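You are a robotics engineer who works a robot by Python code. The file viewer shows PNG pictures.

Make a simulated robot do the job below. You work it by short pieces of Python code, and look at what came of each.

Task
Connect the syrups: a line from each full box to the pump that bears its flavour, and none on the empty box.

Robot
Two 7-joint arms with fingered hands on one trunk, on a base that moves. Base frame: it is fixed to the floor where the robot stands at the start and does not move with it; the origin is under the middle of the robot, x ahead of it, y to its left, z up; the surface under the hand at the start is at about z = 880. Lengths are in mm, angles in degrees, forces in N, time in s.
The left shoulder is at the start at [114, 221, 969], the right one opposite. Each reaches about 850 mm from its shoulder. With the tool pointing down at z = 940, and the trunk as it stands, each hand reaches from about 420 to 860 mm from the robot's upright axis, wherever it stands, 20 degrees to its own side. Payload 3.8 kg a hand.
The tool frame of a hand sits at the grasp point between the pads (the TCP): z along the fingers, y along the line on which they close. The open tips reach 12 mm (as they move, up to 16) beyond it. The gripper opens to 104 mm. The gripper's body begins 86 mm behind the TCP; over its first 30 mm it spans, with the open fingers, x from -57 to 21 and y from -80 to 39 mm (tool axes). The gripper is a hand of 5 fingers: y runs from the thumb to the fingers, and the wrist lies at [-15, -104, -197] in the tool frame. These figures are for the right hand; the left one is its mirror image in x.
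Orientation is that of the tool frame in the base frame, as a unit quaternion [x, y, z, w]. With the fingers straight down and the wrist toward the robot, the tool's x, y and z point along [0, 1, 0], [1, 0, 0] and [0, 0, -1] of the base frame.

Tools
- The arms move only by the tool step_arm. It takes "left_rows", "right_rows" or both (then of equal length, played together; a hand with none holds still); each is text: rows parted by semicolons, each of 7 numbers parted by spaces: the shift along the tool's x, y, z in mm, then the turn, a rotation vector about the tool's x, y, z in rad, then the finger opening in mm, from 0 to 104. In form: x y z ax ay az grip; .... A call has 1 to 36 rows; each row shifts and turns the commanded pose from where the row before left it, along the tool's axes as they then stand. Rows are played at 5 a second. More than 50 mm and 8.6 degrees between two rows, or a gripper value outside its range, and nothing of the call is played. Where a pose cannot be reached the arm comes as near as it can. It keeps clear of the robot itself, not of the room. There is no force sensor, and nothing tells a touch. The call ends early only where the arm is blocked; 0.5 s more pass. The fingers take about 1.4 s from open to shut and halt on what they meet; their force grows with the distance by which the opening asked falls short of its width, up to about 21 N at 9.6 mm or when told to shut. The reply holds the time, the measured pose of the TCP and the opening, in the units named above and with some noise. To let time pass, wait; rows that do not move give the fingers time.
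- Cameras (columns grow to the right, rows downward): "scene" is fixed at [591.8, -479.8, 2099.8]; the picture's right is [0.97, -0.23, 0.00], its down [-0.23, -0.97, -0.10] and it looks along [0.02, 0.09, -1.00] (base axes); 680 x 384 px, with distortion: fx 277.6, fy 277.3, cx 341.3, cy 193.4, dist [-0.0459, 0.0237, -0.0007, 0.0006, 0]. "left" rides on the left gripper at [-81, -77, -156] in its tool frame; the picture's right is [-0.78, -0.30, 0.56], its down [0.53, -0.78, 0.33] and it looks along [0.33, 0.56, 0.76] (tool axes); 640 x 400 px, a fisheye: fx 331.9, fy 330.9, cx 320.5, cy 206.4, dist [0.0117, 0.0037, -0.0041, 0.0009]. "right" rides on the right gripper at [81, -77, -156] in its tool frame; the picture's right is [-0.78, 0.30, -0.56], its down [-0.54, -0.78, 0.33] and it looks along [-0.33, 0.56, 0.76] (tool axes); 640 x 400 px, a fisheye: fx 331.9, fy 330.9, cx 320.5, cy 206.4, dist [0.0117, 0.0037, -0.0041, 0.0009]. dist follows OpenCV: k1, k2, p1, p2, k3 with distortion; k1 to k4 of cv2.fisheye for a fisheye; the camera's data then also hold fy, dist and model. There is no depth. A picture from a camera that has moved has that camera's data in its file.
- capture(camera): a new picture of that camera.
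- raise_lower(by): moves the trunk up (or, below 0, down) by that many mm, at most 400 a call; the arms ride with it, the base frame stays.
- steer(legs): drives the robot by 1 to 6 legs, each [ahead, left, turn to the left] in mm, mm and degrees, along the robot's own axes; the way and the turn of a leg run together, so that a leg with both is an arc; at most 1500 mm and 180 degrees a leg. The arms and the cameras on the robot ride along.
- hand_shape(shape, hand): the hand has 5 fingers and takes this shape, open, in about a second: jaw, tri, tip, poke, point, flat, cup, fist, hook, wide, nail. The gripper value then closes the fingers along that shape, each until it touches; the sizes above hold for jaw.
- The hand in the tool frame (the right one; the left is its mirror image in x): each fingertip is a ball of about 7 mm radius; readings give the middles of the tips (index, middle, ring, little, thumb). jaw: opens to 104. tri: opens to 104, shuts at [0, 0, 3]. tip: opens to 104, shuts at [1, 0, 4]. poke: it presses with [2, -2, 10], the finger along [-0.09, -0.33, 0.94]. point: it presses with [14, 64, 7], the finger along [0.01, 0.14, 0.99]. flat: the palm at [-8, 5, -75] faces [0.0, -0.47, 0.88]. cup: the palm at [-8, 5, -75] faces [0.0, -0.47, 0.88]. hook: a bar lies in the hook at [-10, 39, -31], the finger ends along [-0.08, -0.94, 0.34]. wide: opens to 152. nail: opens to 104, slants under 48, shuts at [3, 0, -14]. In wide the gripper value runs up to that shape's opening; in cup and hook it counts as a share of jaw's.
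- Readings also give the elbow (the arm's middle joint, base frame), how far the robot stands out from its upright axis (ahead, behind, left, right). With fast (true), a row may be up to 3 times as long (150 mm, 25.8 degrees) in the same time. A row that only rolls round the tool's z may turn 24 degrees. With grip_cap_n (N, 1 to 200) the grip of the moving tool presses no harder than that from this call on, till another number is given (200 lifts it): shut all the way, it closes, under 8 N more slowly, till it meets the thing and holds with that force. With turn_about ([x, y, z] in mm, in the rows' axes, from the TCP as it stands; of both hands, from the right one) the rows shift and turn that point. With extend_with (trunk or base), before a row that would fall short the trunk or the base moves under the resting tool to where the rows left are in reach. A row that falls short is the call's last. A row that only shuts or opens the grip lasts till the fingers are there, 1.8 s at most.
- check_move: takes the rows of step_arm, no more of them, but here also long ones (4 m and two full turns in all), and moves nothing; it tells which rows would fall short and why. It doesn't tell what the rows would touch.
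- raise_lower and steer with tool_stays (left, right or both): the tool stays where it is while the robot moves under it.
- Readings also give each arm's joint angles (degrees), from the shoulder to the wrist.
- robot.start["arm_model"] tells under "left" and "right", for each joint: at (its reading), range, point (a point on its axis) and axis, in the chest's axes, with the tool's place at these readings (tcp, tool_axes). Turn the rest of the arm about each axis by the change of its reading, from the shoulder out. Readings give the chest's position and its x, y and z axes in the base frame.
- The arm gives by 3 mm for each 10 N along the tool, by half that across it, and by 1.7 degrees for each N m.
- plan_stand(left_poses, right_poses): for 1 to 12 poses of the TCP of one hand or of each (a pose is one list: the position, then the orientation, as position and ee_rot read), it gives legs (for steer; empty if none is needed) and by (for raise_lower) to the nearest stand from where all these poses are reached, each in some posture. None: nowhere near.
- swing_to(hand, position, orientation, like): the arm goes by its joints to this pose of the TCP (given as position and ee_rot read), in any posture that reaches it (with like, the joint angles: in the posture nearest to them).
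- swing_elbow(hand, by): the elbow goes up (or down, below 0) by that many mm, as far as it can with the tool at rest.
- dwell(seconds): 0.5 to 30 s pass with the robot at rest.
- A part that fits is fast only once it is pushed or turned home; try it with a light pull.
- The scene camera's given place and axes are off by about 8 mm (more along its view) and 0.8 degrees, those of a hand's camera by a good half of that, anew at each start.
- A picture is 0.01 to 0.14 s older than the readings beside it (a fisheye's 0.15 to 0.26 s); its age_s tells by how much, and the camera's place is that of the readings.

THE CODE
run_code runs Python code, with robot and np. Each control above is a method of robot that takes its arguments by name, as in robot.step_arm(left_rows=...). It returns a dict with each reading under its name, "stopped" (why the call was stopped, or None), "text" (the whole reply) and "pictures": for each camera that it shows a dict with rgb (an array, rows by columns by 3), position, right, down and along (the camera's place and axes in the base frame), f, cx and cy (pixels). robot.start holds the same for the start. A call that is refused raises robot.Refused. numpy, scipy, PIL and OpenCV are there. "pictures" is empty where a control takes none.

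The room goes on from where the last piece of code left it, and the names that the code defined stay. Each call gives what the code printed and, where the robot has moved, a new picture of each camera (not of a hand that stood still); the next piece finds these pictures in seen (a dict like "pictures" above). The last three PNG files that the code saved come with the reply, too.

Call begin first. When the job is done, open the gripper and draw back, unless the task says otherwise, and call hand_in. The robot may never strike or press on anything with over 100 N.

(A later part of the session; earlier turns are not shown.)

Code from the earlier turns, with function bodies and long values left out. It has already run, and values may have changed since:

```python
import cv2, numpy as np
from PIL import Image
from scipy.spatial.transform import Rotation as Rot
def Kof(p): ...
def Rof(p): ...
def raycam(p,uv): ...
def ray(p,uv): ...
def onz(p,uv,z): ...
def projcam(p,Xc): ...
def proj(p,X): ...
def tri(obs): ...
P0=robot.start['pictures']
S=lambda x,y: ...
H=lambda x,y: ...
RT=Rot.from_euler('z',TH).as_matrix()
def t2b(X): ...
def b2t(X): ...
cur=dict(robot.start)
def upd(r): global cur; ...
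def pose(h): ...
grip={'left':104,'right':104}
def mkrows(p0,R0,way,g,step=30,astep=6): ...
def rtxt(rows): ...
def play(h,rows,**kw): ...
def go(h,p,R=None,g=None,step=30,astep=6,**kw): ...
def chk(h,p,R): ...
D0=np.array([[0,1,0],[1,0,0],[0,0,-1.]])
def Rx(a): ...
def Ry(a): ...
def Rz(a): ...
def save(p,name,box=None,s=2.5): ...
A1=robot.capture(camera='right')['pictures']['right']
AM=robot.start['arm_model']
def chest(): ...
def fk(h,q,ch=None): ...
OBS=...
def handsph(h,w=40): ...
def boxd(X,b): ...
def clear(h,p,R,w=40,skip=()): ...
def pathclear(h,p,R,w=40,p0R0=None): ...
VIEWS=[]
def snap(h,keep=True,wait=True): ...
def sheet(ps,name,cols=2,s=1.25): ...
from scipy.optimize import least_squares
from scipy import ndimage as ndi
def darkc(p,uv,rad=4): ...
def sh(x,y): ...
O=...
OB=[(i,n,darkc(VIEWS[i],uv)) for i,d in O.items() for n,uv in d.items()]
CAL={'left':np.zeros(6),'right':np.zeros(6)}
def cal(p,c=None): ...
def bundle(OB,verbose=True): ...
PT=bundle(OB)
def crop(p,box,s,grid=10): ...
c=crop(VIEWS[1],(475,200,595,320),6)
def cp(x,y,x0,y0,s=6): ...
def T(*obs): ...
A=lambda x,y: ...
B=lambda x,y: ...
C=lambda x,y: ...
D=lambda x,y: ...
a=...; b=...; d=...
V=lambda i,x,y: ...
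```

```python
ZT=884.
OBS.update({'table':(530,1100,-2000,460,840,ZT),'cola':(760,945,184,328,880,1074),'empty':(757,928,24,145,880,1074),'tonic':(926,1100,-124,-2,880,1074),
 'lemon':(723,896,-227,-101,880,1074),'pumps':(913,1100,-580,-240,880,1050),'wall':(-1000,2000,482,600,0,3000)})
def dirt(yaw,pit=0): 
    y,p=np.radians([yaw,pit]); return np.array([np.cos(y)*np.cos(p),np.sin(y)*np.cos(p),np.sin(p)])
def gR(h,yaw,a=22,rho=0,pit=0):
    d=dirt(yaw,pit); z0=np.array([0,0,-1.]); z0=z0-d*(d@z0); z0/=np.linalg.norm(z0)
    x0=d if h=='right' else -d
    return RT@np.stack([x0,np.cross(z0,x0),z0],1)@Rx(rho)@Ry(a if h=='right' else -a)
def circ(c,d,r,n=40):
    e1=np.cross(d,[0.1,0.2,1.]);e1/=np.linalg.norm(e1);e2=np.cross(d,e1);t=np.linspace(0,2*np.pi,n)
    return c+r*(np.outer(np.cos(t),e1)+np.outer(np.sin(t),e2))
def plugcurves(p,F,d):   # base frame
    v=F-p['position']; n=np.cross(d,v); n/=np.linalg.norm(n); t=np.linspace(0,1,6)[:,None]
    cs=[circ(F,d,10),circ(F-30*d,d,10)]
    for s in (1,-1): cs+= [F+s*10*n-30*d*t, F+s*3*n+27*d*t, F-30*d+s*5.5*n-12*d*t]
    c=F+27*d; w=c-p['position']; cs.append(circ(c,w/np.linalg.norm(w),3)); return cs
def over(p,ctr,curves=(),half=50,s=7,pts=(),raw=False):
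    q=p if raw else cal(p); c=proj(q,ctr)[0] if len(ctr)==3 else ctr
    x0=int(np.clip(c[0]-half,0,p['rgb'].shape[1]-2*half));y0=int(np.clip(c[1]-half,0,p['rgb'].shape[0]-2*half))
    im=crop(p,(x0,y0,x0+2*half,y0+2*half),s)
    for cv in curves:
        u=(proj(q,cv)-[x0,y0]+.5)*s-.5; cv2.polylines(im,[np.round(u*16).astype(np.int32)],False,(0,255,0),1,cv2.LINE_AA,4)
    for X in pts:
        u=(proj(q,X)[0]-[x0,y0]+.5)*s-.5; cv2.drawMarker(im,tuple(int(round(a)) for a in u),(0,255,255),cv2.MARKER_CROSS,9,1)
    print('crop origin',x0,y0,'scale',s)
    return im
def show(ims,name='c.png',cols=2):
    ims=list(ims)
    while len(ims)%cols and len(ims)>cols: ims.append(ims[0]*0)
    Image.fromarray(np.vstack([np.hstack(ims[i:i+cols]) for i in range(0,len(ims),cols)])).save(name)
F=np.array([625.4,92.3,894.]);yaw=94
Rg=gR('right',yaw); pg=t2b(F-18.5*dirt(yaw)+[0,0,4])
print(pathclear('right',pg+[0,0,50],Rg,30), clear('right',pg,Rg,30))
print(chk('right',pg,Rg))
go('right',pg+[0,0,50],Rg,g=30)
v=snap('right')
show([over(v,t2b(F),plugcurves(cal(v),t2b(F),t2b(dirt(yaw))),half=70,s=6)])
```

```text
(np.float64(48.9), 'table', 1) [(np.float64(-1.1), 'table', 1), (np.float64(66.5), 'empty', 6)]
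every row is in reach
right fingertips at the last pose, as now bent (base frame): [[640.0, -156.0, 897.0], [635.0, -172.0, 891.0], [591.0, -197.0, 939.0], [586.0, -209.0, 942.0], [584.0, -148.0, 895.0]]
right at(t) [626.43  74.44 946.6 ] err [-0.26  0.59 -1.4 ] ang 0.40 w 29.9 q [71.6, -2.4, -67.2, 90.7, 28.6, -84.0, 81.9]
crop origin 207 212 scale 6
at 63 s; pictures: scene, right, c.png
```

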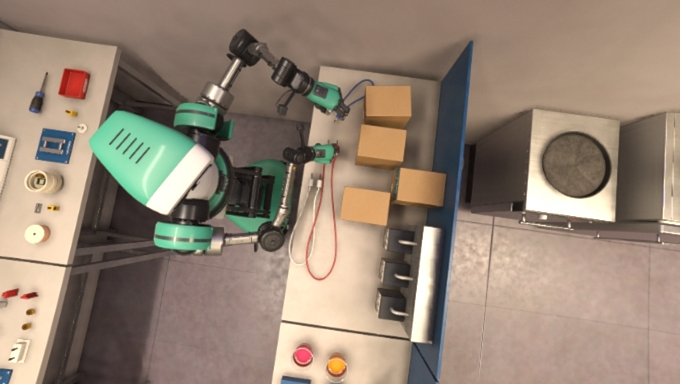

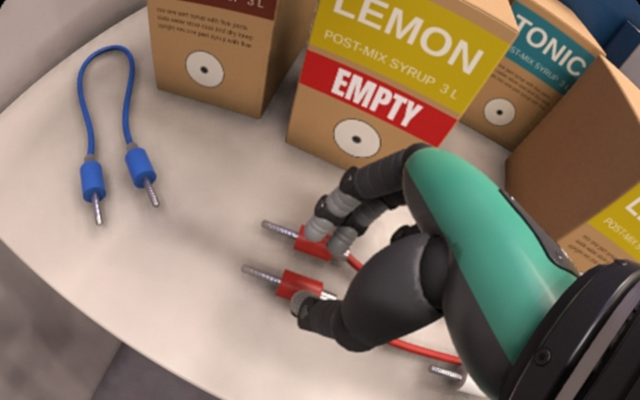

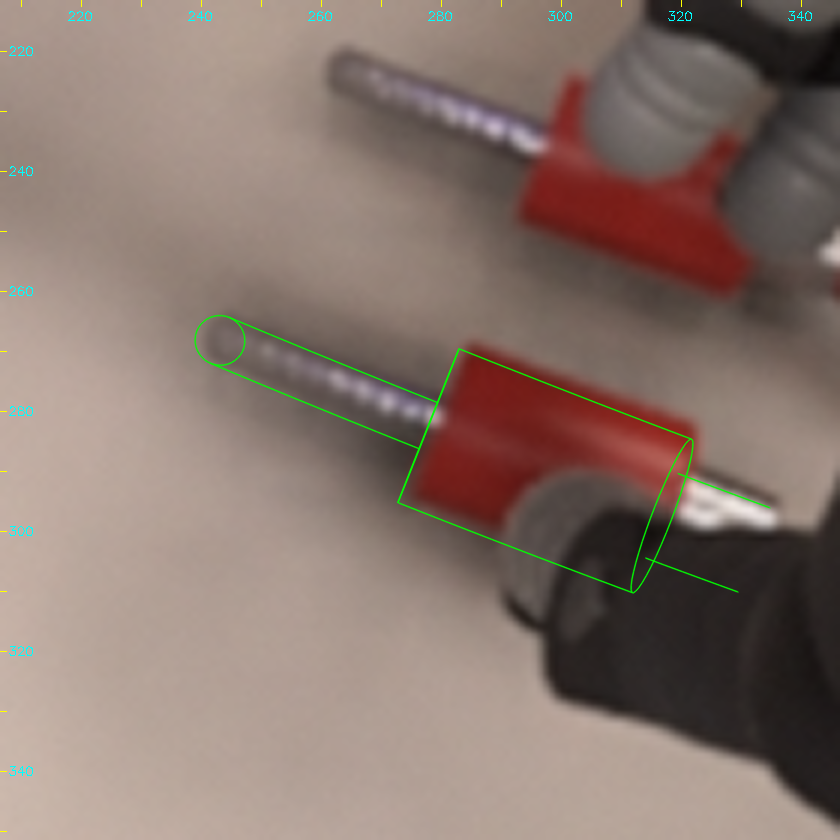

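```python
F=np.array([626.0,91.5,894.]);yaw=95
Rg=gR('right',yaw); pg=t2b(F-19.5*dirt(yaw)+[0,0,4.5])
go('right',pg+t2b([-1.5,0,20]),Rg,g=30)
go('right',pg+t2b([-1.5,0,0]),Rg,g=30,step=7)
v=snap('right'); print(v['tips'], b2t(v['tp']+v['tips']@v['tR'].T))
show([over(v,t2b(F),plugcurves(cal(v),t2b(F),t2b(dirt(yaw))),half=70,s=6,pts=v['tp']+v['tips'][[0,1,4]]@v['tR'].T)])
```

```text
right at(t) [627.2   72.16 918.2 ] err [ 1.    0.09 -0.3 ] ang 0.52 w 29.9 q [68.8, -0.4, -68.9, 91.1, 26.9, -80.2, 80.8]
right at(t) [623.39  70.91 903.5 ] err [-2.81 -1.16  5.  ] ang 0.50 w 29.9 q [67.7, 0.4, -70.6, 90.9, 26.3, -78.0, 82.1]
[[  9.4  21.9   4.6]
 [ -8.6  21.3   4.3]
 [-25.3  -7.5 -55.7]
 [-35.6  -6.9 -61.9]
 [  0.  -23.    3.3]] [[644.44  83.12 902.94]
 [645.38  66.36 896.39]
 [619.8   25.73 945.41]
 [621.44  13.95 947.25]
 [600.56  69.96 900.3 ]]
crop origin 214 187 scale 6
at 65 s; pictures: scene, right, c.png
```

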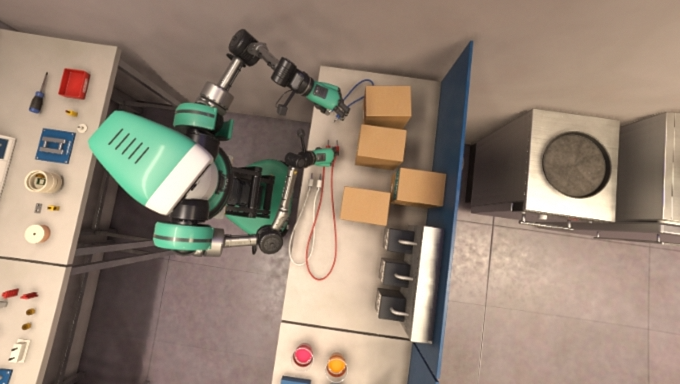

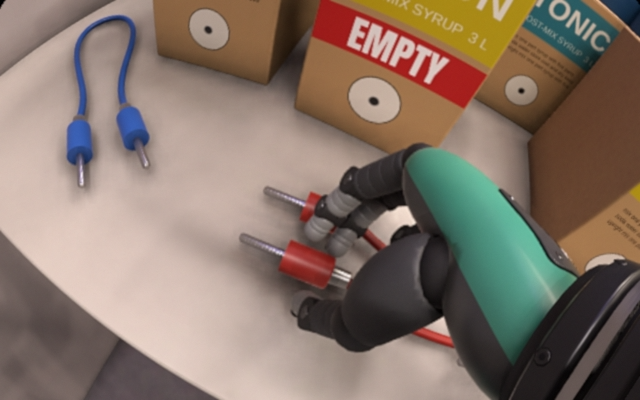

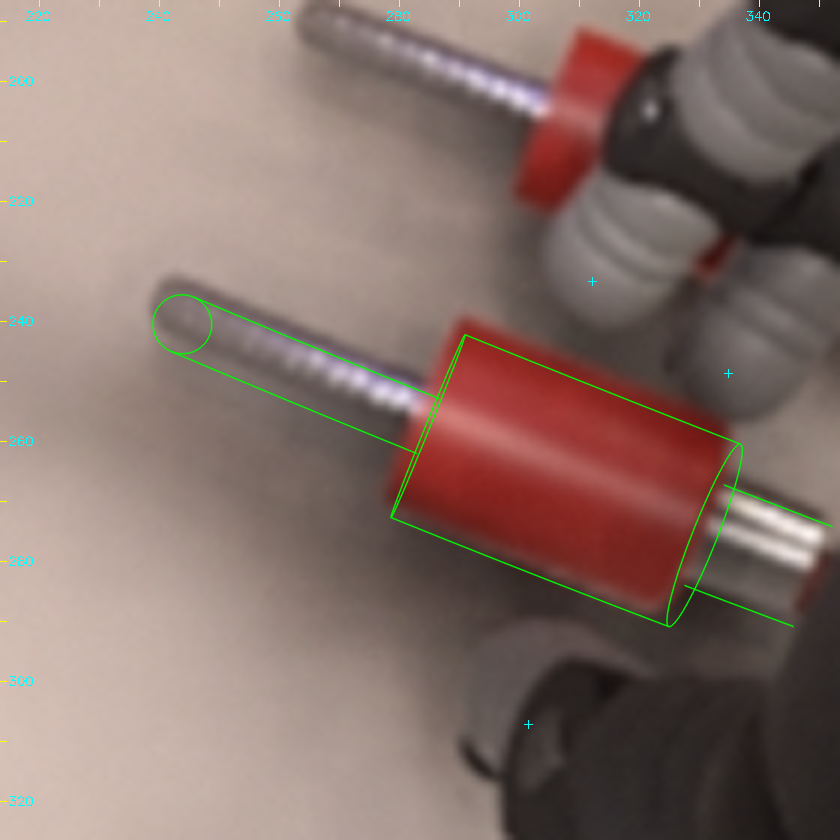

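```python
def rel(h,dt,g=None,n=1,**kw):
    p,R=pose(h); d=R.T@t2b(dt)/n
    r=play(h,[list(d)+[0,0,0,grip[h] if g is None else g]]*n,**kw)
    print(h,'at(t)',b2t(pose(h)[0]),'moved',b2t(pose(h)[0]-p),'w',cur[h+'_width']); return r
rel('right',[-5,0,0],n=2)
v=snap('right'); print(v['tips'], b2t(v['tp']+v['tips']@v['tR'].T))
show([over(v,t2b(F),plugcurves(cal(v),t2b(F),t2b(dirt(yaw)))+plugcurves(cal(v),t2b([665,95.5,894]),t2b(dirt(95))),half=70,s=6,pts=v['tp']+v['tips'][[0,1,4]]@v['tR'].T)])
```

```text
right at(t) [620.73  70.32 900.1 ] moved [-2.83 -0.44 -3.4 ] w 30.9
[[  9.4  21.9   4.6]
 [ -8.3  21.4   4.6]
 [-25.3  -7.5 -55.7]
 [-35.6  -6.9 -61.9]
 [  0.  -23.    3.3]] [[641.62  82.62 899.23]
 [642.59  66.26 892.52]
 [617.5   25.22 941.98]
 [619.19  13.44 943.82]
 [597.73  69.38 897.03]]
crop origin 216 178 scale 6
at 67 s; pictures: scene, right, c.png
```

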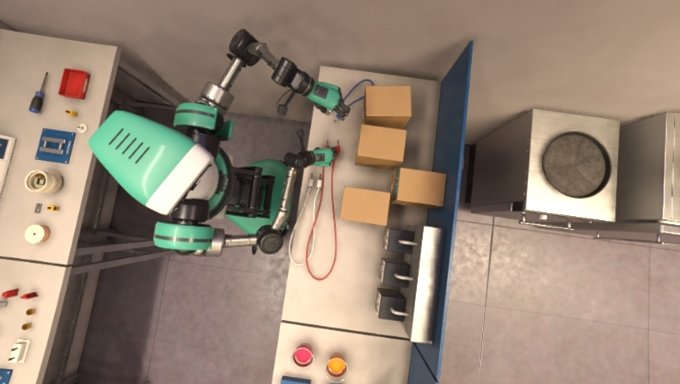

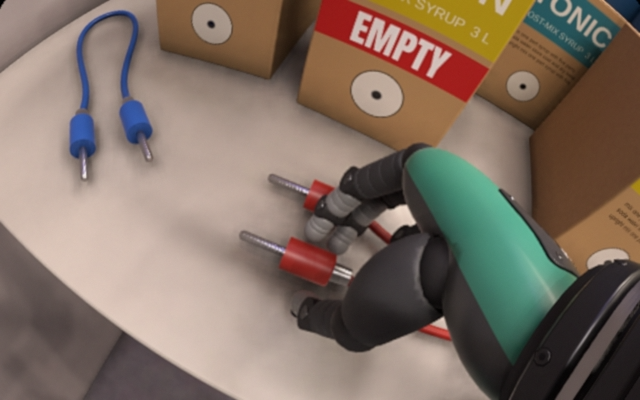

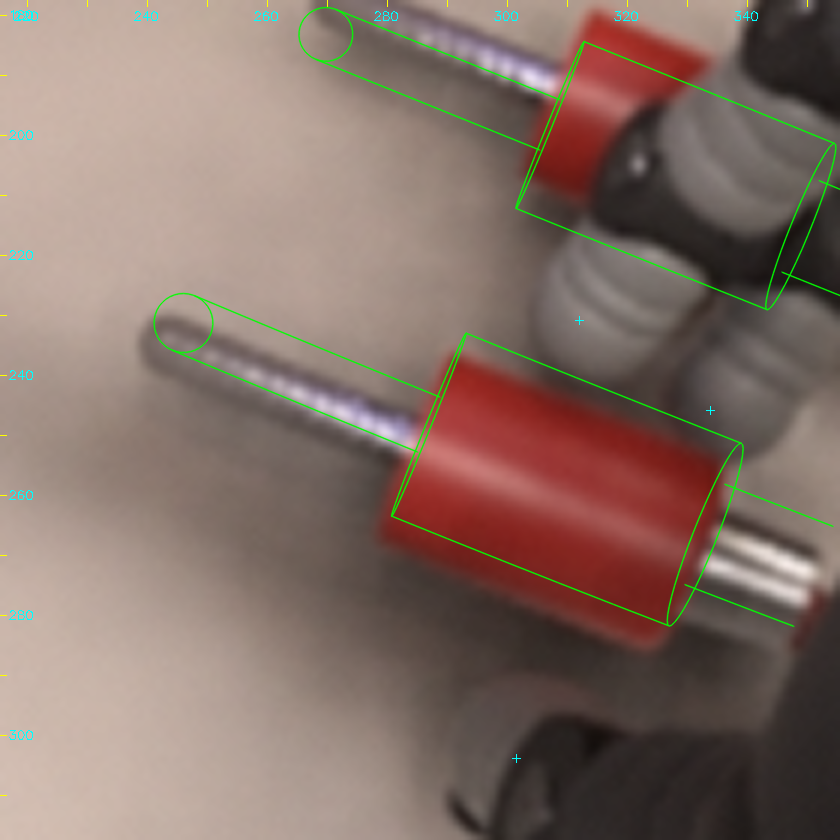

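```python
rel('right',[0.5,2.2,0])
play('right',[[0,0,0,0,0,0,22]]); play('right',[[0,0,0,0,0,0,0]])
v=snap('right'); print(cur['right_width'],v['tips'],b2t(v['tp']))
rel('right',[0,0,30],n=4)
v2=snap('right'); print(cur['right_width'],v2['tips'])
def nomplug(v,a=22,h='right',f=18,dz=5):
    s=1 if h=='right' else -1
    d=np.array([s*np.cos(np.radians(a)),0,np.sin(np.radians(a))]); dn=np.array([-s*np.sin(np.radians(a)),0,np.cos(np.radians(a))])
    return v['tp']+v['tR']@(f*d+dz*dn), v['tR']@d
show([over(x,x['tp'],plugcurves(cal(x),*nomplug(x)),half=70,s=5,pts=x['tp']+x['tips'][[0,1,4]]@x['tR'].T) for x in (v,v2)])
```

```text
right at(t) [621.66  73.46 901.3 ] moved [0.9  3.24 1.3 ] w 30.9
10.1 [[  8.5   9.2   3.8]
 [ -8.9  13.    4. ]
 [-25.5  -7.3 -58. ]
 [-36.1  -7.6 -65.3]
 [  1.5 -14.6   3.1]] [621.14  73.16 901.6 ]
right at(t) [620.82  72.6  930.5 ] moved [-0.32 -0.55 28.9 ] w 0.0
0.0 [[ 10.    1.6   2.8]
 [-11.7  -1.2   0.9]
 [-24.8  -6.5 -59.2]
 [-36.3  -8.5 -65.7]
 [  0.2   3.3  -0.3]]
crop origin 245 199 scale 5
crop origin 247 198 scale 5
at 72 s; pictures: scene, right, c.png
```

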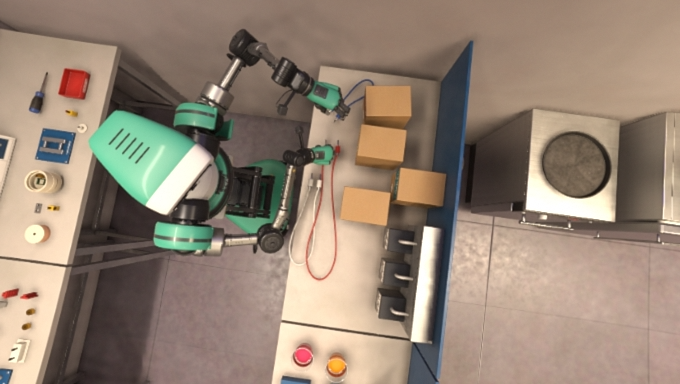

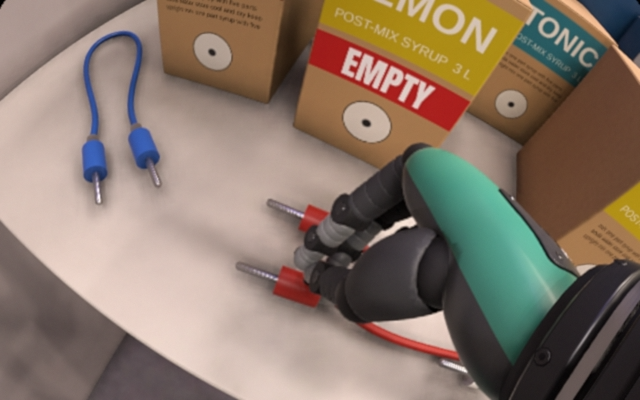

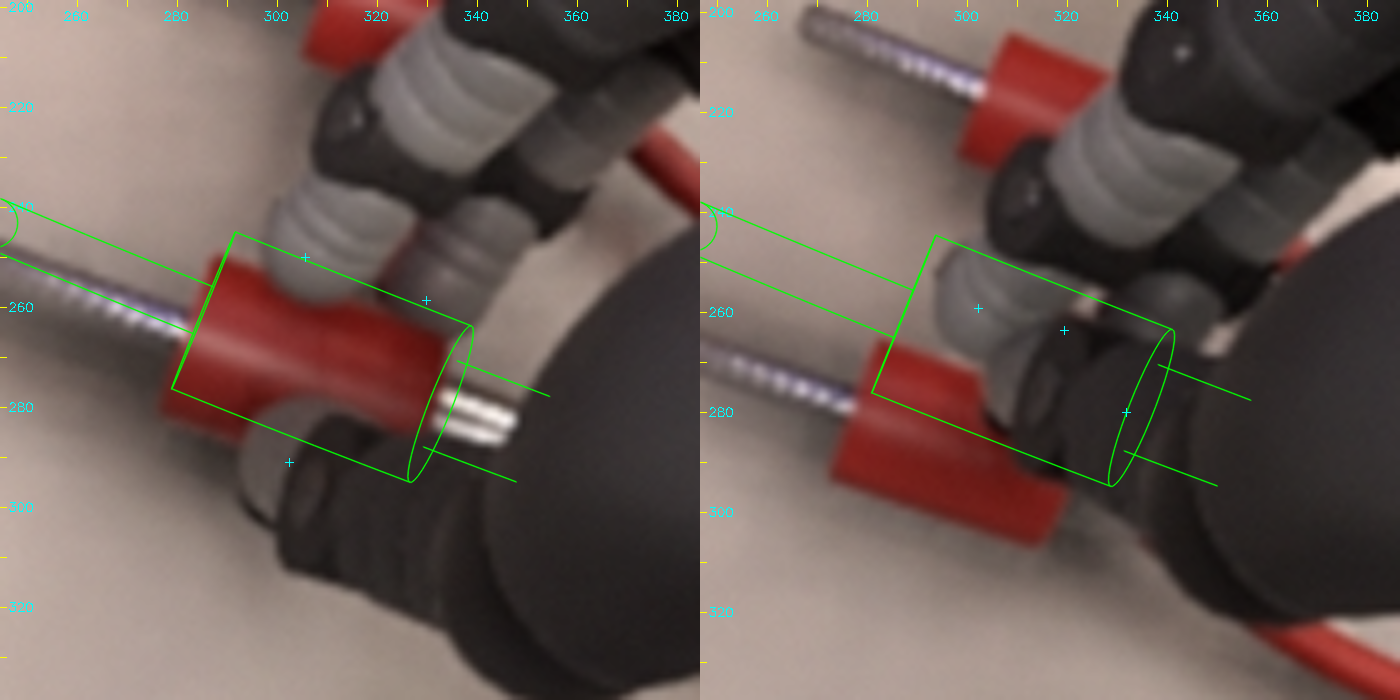

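```python
play('right',[[0,0,0,0,0,0,32]])
Rg=gR('right',95,a=17)
go('right',t2b([620,72,925]),Rg)
v=snap('right')
F=np.array([622,92,893.]);yaw=95
show([over(v,t2b(F),plugcurves(cal(v),t2b(F),t2b(dirt(yaw))),half=70,s=6,pts=v['tp']+v['tips'][[0,1,4]]@v['tR'].T)])
```

```text
right at(t) [620.05  72.09 922.7 ] err [ 0.05  0.09 -2.3 ] ang 0.17 w 32.6 q [73.1, -2.5, -71.6, 89.4, 29.5, -84.4, 81.7]
crop origin 207 198 scale 6
at 74 s; pictures: scene, right, c.png
```

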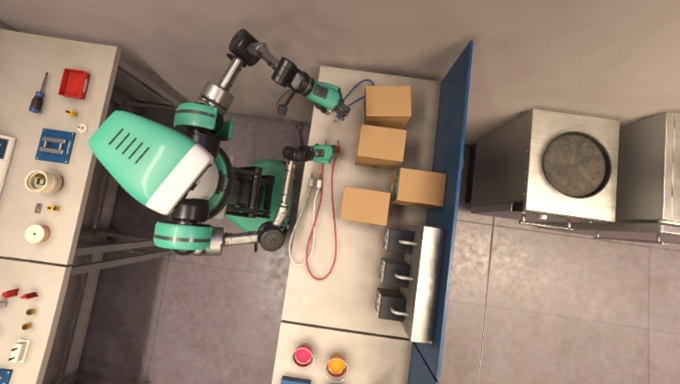

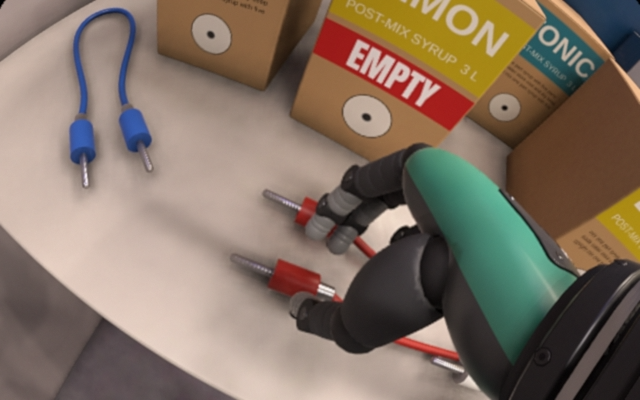

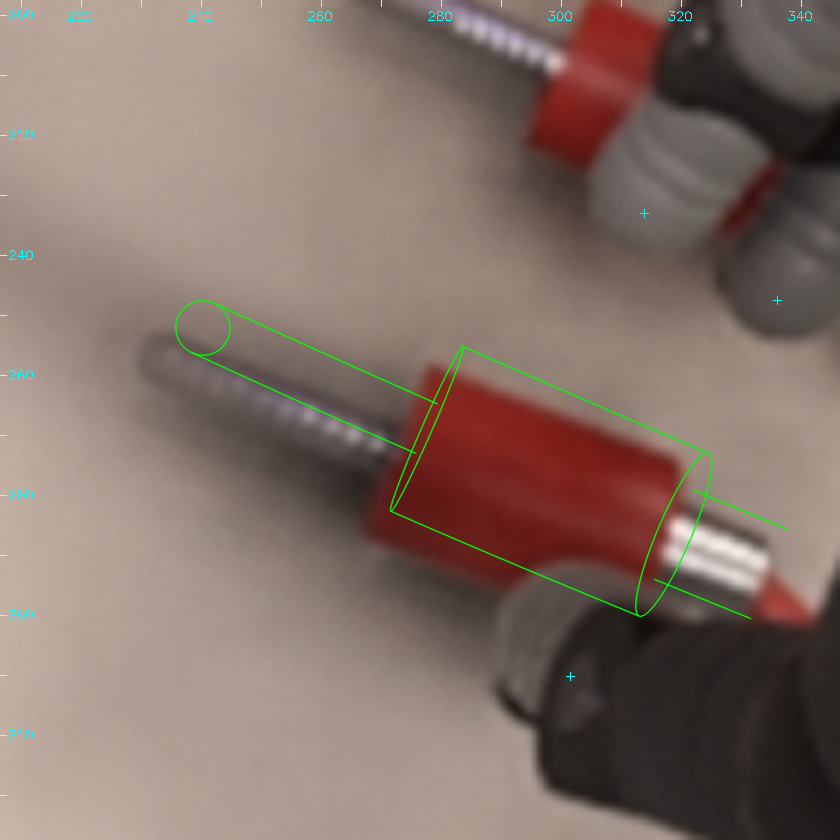

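```python
def cpx(x,y,x0,y0,s): return (x0+(x+.5)/s-.5,y0+(y+.5)/s-.5)
def lying(v,tip,rear,z=892.5):
    a,b=b2t(onz(cal(v),[tip,rear],z)); d=(a-b)/np.linalg.norm(a-b); print('len',np.linalg.norm(a-b))
    return (a+b)/2+1.5*d, np.degrees(np.arctan2(d[1],d[0]))
F,yaw=lying(v,cpx(163,360,207,198,6),cpx(648,545,207,198,6)); print(F,yaw)
Rg=gR('right',yaw,a=17); pg=F-18*dirt(yaw); pg[2]=902
go('right',t2b(pg),Rg,step=8)
for i in range(5): rel('right',[0,0,-2])
```

```text
len 57.311891045715996
[618.02  93.93 892.5 ] 98.03087857213868
right at(t) [619.4   76.56 902.1 ] err [-1.14  0.45  0.1 ] ang 0.17 w 32.6 q [74.1, -1.4, -75.4, 88.0, 31.7, -79.2, 81.4]
right at(t) [619.85  77.91 902.1 ] moved [0.45 1.35 0.  ] w 32.6
right at(t) [620.62  77.03 899.3 ] moved [ 0.77 -0.88 -2.8 ] w 32.6
right at(t) [620.12  76.94 898.4 ] moved [-0.5  -0.09 -0.9 ] w 32.6
right at(t) [619.45  77.   895.5 ] moved [-0.67  0.07 -2.9 ] w 32.6
right at(t) [620.65  76.93 895.  ] moved [ 1.21 -0.07 -0.5 ] w 33.7
at 78 s; pictures: scene, right
```

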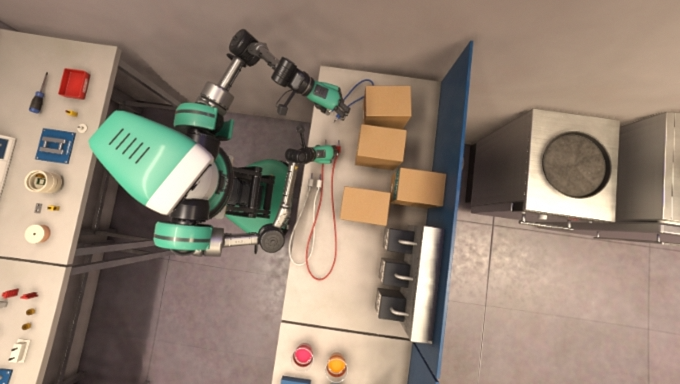

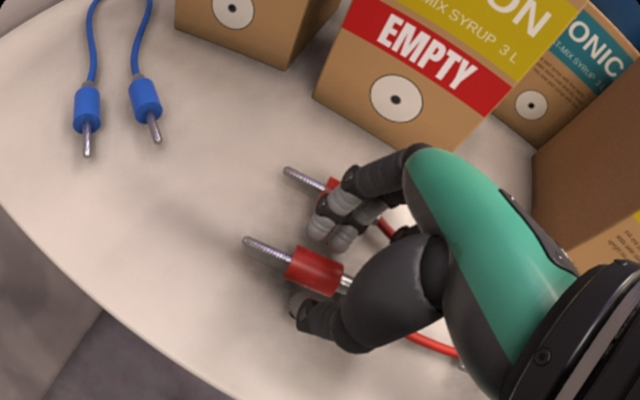

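```python
print(np.array(cur['right_fingertips']))
rel('right',[0,0,0.7])
play('right',[[0,0,0,0,0,0,22]]); print(np.array(cur['right_fingertips'])[[0,1,4]],cur['right_width'])
play('right',[[0,0,0,0,0,0,0]],grip_cap_n=12)
v=snap('right'); print(cur['right_width'],v['tips'],b2t(v['tp']))
show([over(x,x['tp'],plugcurves(cal(x),*nomplug(x,17,dz=3.5)),half=70,s=5,pts=x['tp']+x['tips'][[0,1,4]]@x['tR'].T) for x in (v,)])
```

```text
[[  9.1  23.2   3.4]
 [ -9.1  23.3   3.8]
 [-23.5  -7.9 -55.3]
 [-36.2  -8.2 -60.9]
 [ -0.5 -24.2   3. ]]
right at(t) [619.11  76.77 894.9 ] moved [-1.54 -0.16 -0.1 ] w 33.6
[[  7.7  17.1   3.8]
 [ -9.5  16.2   3.9]
 [ -0.4 -15.2   2.1]] 21.5
19.9 [[  8.4  15.9   3.2]
 [ -9.2  15.9   2.9]
 [-25.   -3.8 -65.2]
 [-37.3  -4.7 -70. ]
 [ -0.5 -14.4   1.9]] [619.11  76.77 894.8 ]
crop origin 247 198 scale 5
at 81 s; pictures: scene, right, c.png
```

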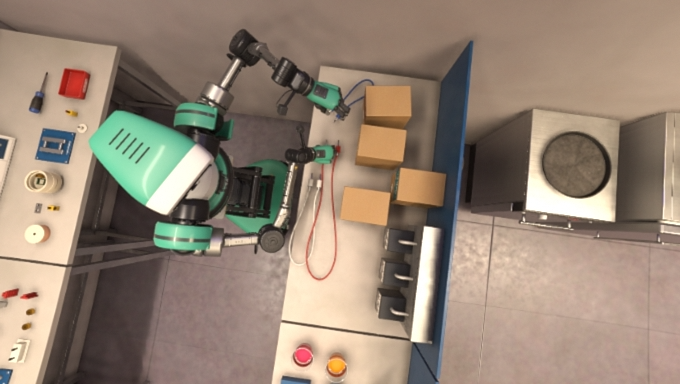

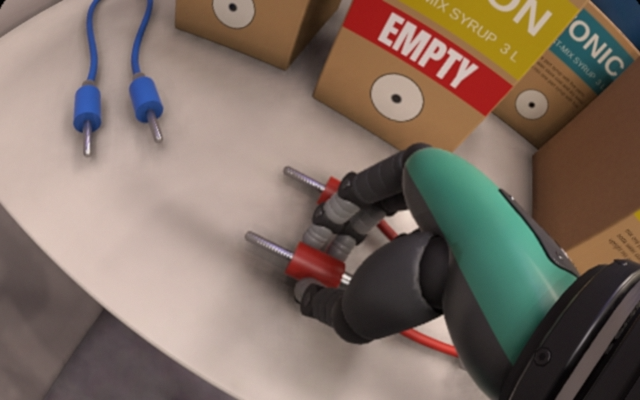

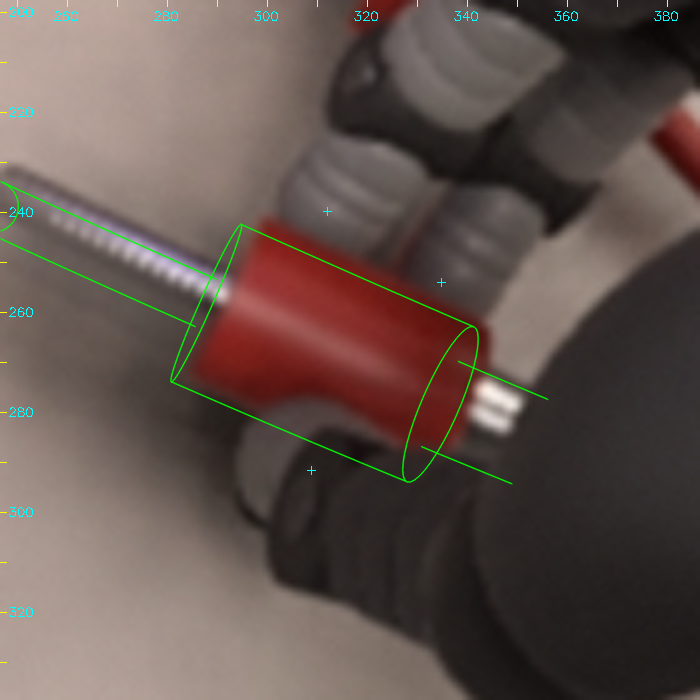

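```python
rel('right',[0,0,40],n=5,grip_cap_n=18)
v=snap('right'); print(cur['right_width'],v['tips'][[0,1,4]])
rel('right',[0,-40,110],n=6)
v2=snap('right'); print(cur['right_width'],v2['tips'][[0,1,4]])
show([over(x,x['tp'],plugcurves(cal(x),*nomplug(x,17,f=16,dz=2)),half=80,s=5) for x in (v,v2)])
```

```text
right at(t) [620.12  76.94 935.  ] moved [ 1.01  0.17 40.2 ] w 16.8
16.8 [[  7.7  14.5   4.1]
 [ -7.9  15.5   4.2]
 [  1.3 -14.    1.9]]
right at(t) [ 620.41   35.71 1043.  ] moved [ -0.08 -41.38 107.6 ] w 16.4
16.4 [[  7.8  15.    3. ]
 [ -7.9  15.5   4.2]
 [  0.7 -15.2   1.9]]
crop origin 239 189 scale 5
crop origin 237 190 scale 5
at 85 s; pictures: scene, right, c.png
```

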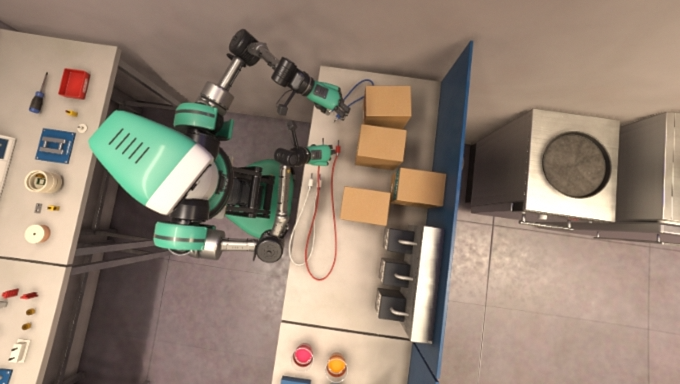

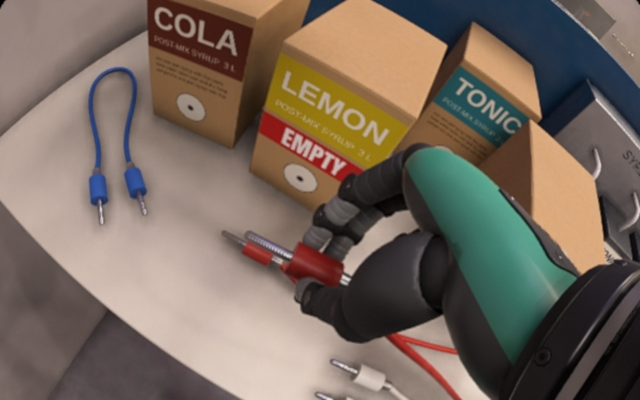

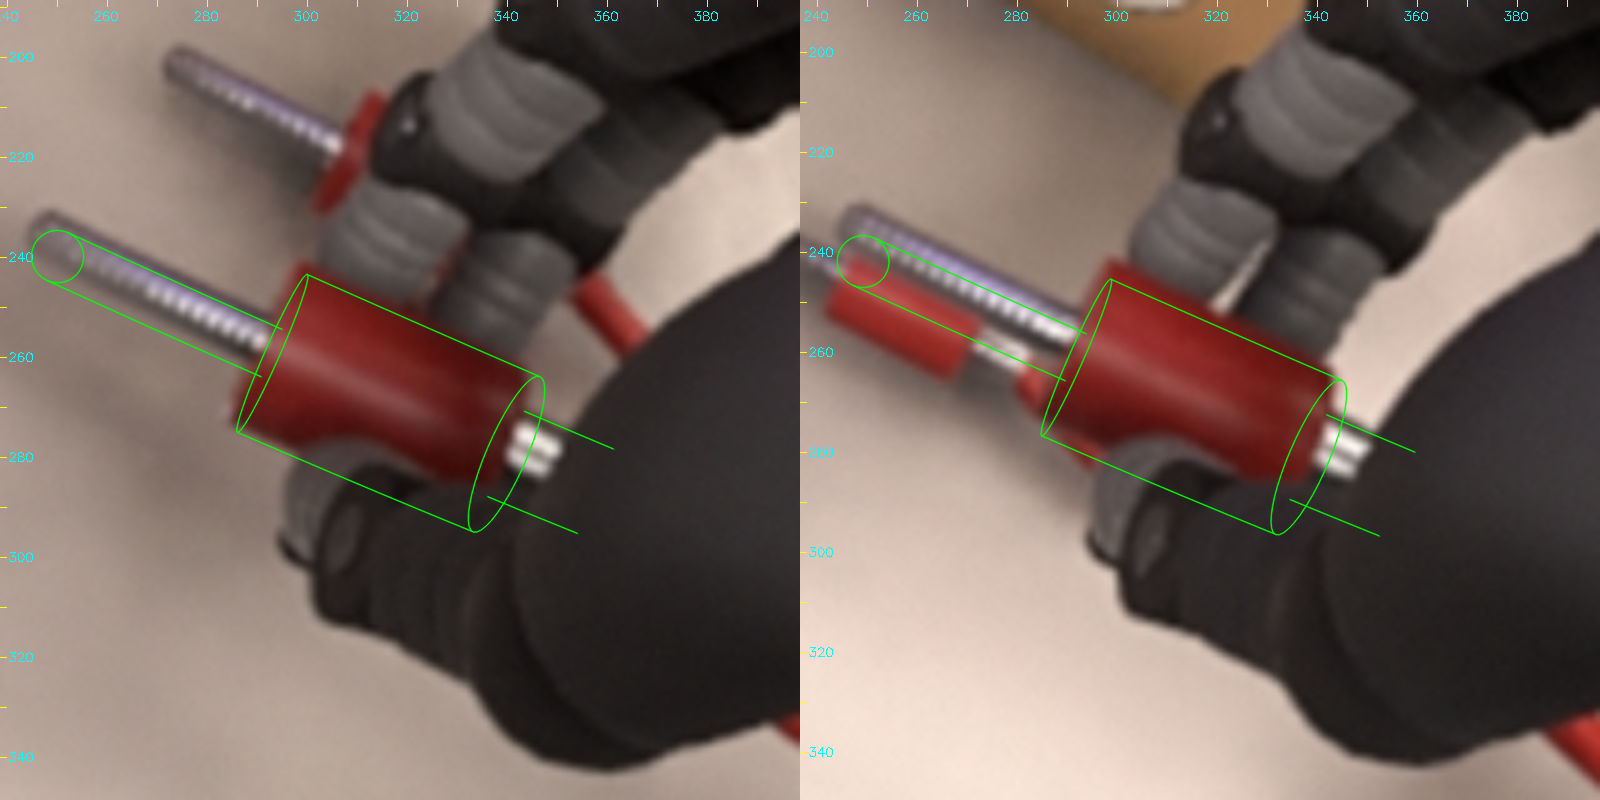

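```python
def ik(h,p,R,q0=None,ch=None):
    q0=np.array(cur[h+'_joint angles'] if q0 is None else q0,float); rg=np.array(AM[h]['range'])
    def res(q):
        a,b,_=fk(h,q,ch); return np.r_[a-p,200*Rot.from_matrix(R.T@b).as_rotvec(),0.01*(q-q0)]
    s=least_squares(res,np.clip(q0,rg[:,0]+2.1,rg[:,1]-2.1),bounds=(rg[:,0]+2,rg[:,1]-2))
    return s.x,np.linalg.norm(s.fun[:6]),b2t(fk(h,s.x,ch)[2][3])
for yw in [-30,0,20,45,70,95]:
    print(yw,*ik('left',t2b([620,125,895]),gR('left',yw,17)),clear('left',t2b([620,125,895]),gR('left',yw,17),30,skip=('table',)))
for rho in (10,20,30):
    print('ins',rho,*ik('left',t2b([748,243,929]),gR('left',6.5,17,rho)),clear('left',t2b([748,243,929]),gR('left',6.5,17,rho),20))
for yw in [0,20,45]:
    print('R',yw,*ik('right',t2b([620,125,895]),gR('right',yw,17)))
```

```text
-30 [ 76.63  68.55 -78.26 129.72  38.54 -94.15 124.44] 0.005297459690613222 [ 314.77  338.56 1094.75] [(np.float64(105.9), 'empty', 3), (np.float64(107.8), 'cola', 5)]
0 [  87.49   55.11  -88.4   119.53   49.68 -113.    153.84] 0.006919867703764092 [ 376.96  300.94 1103.24] [(np.float64(80.1), 'empty', 20), (np.float64(128.3), 'cola', 0)]
20 [ 100.29   48.35 -101.19  109.     66.92 -113.    170.  ] 13.325707395742503 [ 405.25  277.66 1139.94] [(np.float64(55.7), 'empty', 20), (np.float64(115.3), 'lemon', 19)]
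45 [ 108.82   35.82 -113.23   83.1    89.86 -113.    170.  ] 63.66156710051495 [ 440.92  228.15 1172.72] [(np.float64(35.0), 'empty', 20), (np.float64(74.6), 'lemon', 19)]
70 [ 112.79   12.44 -145.     49.13  128.11 -111.86  170.  ] 82.21530245666204 [ 477.68  126.17 1186.73] [(np.float64(9.1), 'empty', 19), (np.float64(54.3), 'cola', 20)]
95 [ 105.72   32.86 -112.66   70.37  114.54 -113.   -134.68] 0.014307898832063452 [ 449.9   214.94 1160.34] [(np.float64(-27.4), 'empty', 19), (np.float64(44.2), 'cola', 20)]
ins 10 [ 86.14  53.34 -74.27  84.26  50.98 -98.47 128.46] 0.003993392119242826 [ 383.45  295.68 1104.58] [(np.float64(-2.9), 'cola', 0), (np.float64(27.7), 'table', 1)]
ins 20 [ 86.42  56.76 -73.19  83.17  60.19 -92.7  127.24] 0.0038427813281591123 [ 370.4   306.94 1108.85] [(np.float64(-3.0), 'cola', 0), (np.float64(25.1), 'table', 1)]
ins 30 [ 86.44  59.8  -72.73  81.16  69.8  -86.95 124.83] 0.003638174538599257 [ 358.13  316.22 1111.75] [(np.float64(-3.2), 'cola', 0), (np.float64(22.9), 'table', 1)]
R 0 [  89.57  -21.    -88.1    62.44   57.26 -105.54  170.  ] 94.97293911220017 [ 456.44 -230.52 1099.35]
R 20 [  89.01  -21.    -90.     65.52   49.28 -102.42  155.73] 69.86196767748928 [ 455.87 -230.51 1095.82]
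R 45 [ 87.22 -21.   -90.    66.83  40.41 -96.73 135.29] 34.33743406669569 [ 454.39 -230.54 1087.77]
at 85 s; pictures: none, as the robot has not moved
```

```python
for vv in (10,-10):
  for yw in [0,10]:
    for rho in (0,10):
        print('R',vv,yw,rho,*ik('right',t2b([609,vv,897]),gR('right',yw,17,rho)))
    print('L',vv,yw,*ik('left',t2b([609,vv,895]),gR('left',yw,17)),clear('left',t2b([609,vv,895]),gR('left',yw,17),30,skip=('table',)))
print(chk('right',t2b([609,5,930]),gR('right',0,17,10)))
```

```text
R 10 0 0 [  96.71  -21.    -97.57   59.14   70.93 -113.    170.  ] 22.22491312009519 [ 459.32 -230.7  1126.95]
R 10 0 10 [  92.18  -21.    -90.44   56.94   64.89 -113.    170.  ] 12.841662051010658 [ 457.85 -230.48 1109.95]
L 10 0 [  99.82   34.54 -101.02  113.72   64.71 -113.    170.  ] 6.79035015006908 [ 447.38  221.05 1139.22] [(np.float64(63.9), 'lemon', 20), (np.float64(122.6), 'empty', 20)]
R 10 10 0 [  96.42  -21.    -98.19   62.9    66.61 -113.    166.6 ] 6.886087602310421 [ 459.26 -230.74 1125.3 ]
R 10 10 10 [  89.92  -15.28  -88.63   69.05   59.01 -113.    167.53] 0.004568548907299132 [ 468.79 -257.07 1098.89]
L 10 10 [ 100.51   33.04 -100.54  107.05   70.66 -113.    170.  ] 28.922738218656576 [ 451.09  214.3  1142.69] [(np.float64(55.3), 'lemon', 20), (np.float64(108.3), 'empty', 20)]
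R -10 0 0 [  99.05  -21.   -101.03   58.67   75.37 -113.    170.  ] 14.187379332715201 [ 459.73 -230.96 1135.92]
R -10 0 10 [  92.86  -16.33  -91.     62.59   66.62 -113.    170.  ] 18.25999904588368 [ 468.33 -252.09 1111.79]
L -10 0 [  99.82   31.11 -100.66  111.31   66.07 -113.    170.  ] 11.37106554647697 [ 455.64  205.54 1139.57] [(np.float64(58.3), 'lemon', 20), (np.float64(131.7), 'empty', 0)]
R -10 10 0 [  98.33  -18.99 -100.34   65.74   69.82 -113.    168.02] 0.005107825259750103 [ 464.24 -240.09 1132.96]
R -10 10 10 [  90.79  -10.86  -89.55   74.8    60.88 -113.    169.22] 0.004597238050562755 [ 476.88 -278.36 1101.54]
L -10 10 [ 100.9    29.15 -100.75  104.12   72.41 -113.    170.  ] 33.277707135819576 [ 459.88  196.45 1144.69] [(np.float64(47.3), 'lemon', 20), (np.float64(121.8), 'empty', 20)]
right hand would fall short: row 12 (row 12: joint 6, 7 at its end (1 is at the shoulder); short by 4.0 mm and 3.0 degrees; another posture of the arm reaches the last pose; with extend_with the robot looks for a place from which the rows are in reach)
right fingertips at the last pose, as now bent (base frame): [[572.0, -230.0, 929.0], [558.0, -224.0, 923.0], [527.0, -203.0, 986.0], [516.0, -198.0, 988.0], [576.0, -200.0, 933.0]]
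at 85 s; pictures: scene
```

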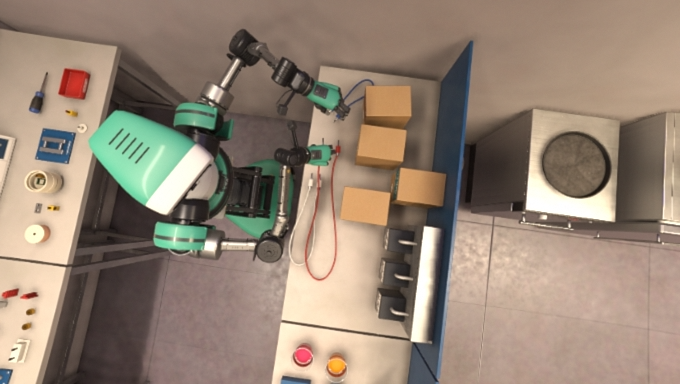

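```python
go('left',t2b([740,170,1330]),RT@Ry(-25)@D0); print('elbow',b2t(cur['left_elbow']))
go('right',t2b([612,10,990]),gR('right',60,17,0),step=15,astep=4)
print(chk('right',t2b([610,0,930]),gR('right',10,17,10)))
go('right',t2b([610,0,930]),gR('right',10,17,10),step=15,astep=4)
```

```text
left at(t) [ 740.06  167.97 1332.  ] err [ 0.06 -2.03  2.  ] ang 0.24 w 39.2 q [118.0, 52.6, -59.4, 83.1, 67.2, -82.1, 25.0]
elbow [ 370.44  293.45 1225.6 ]
right at(t) [610.96  10.66 991.6 ] err [-1.04  0.66  1.6 ] ang 0.15 w 14.5 q [95.6, -1.5, -81.9, 94.0, 47.2, -105.9, 122.8]
every row is in reach
right fingertips at the last pose, as now bent (base frame): [[576.0, -235.0, 926.0], [561.0, -231.0, 921.0], [527.0, -217.0, 985.0], [514.0, -213.0, 986.0], [573.0, -204.0, 930.0]]
right at(t) [610.86   0.87 929.4 ] err [ 0.86  0.87 -0.6 ] ang 0.21 w 14.7 q [96.1, -12.9, -89.4, 72.4, 65.9, -113.1, 168.5]
at 93 s; pictures: scene, right, left
```

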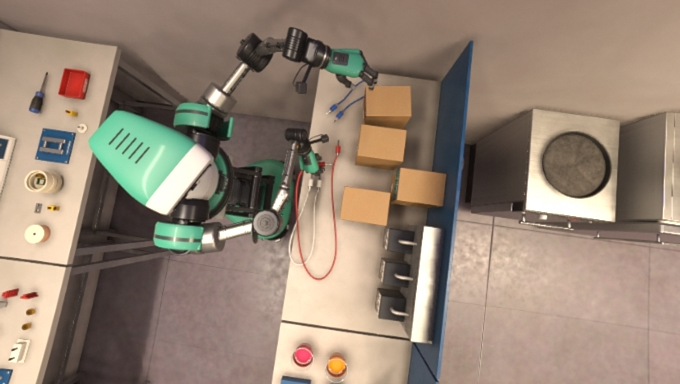

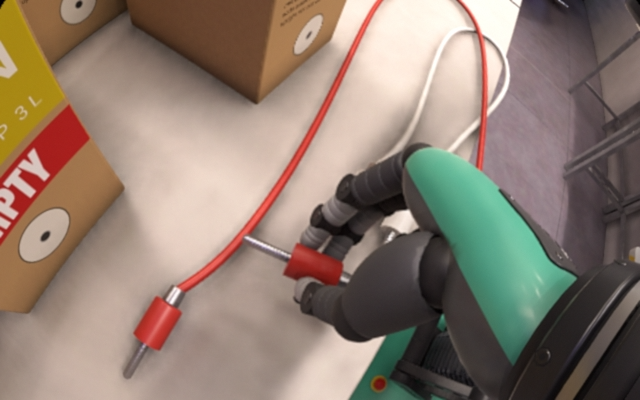

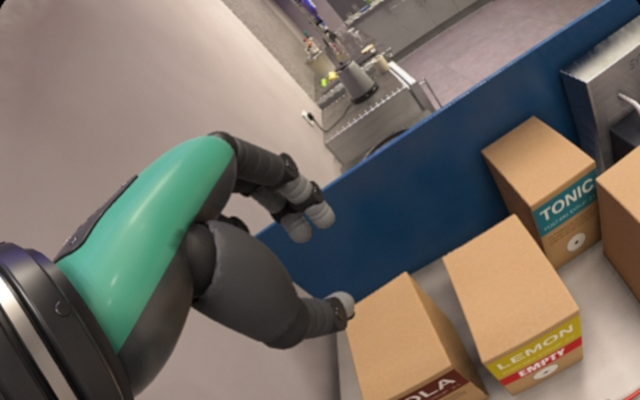

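```python
sc=robot.capture(camera='scene')['pictures']['scene']
def scn(sc=None,box=(270,60,450,330),s=5):
    sc=sc or robot.capture(camera='scene')['pictures']['scene']
    Image.fromarray(crop(sc,box,s)).save('s.png'); return sc
scn(sc)
v=snap('right'); print(cur['right_width'],v['tips'][[0,1,4]])
show([over(x,x['tp'],plugcurves(cal(x),*nomplug(x,17,f=16,dz=2)),half=80,s=5) for x in (v,)])
```

```text
14.7 [[  9.   14.7   3.5]
 [ -7.9  15.5   4.2]
 [  1.1 -14.5   2.9]]
crop origin 235 188 scale 5
at 94 s; pictures: scene, s.png, c.png
```

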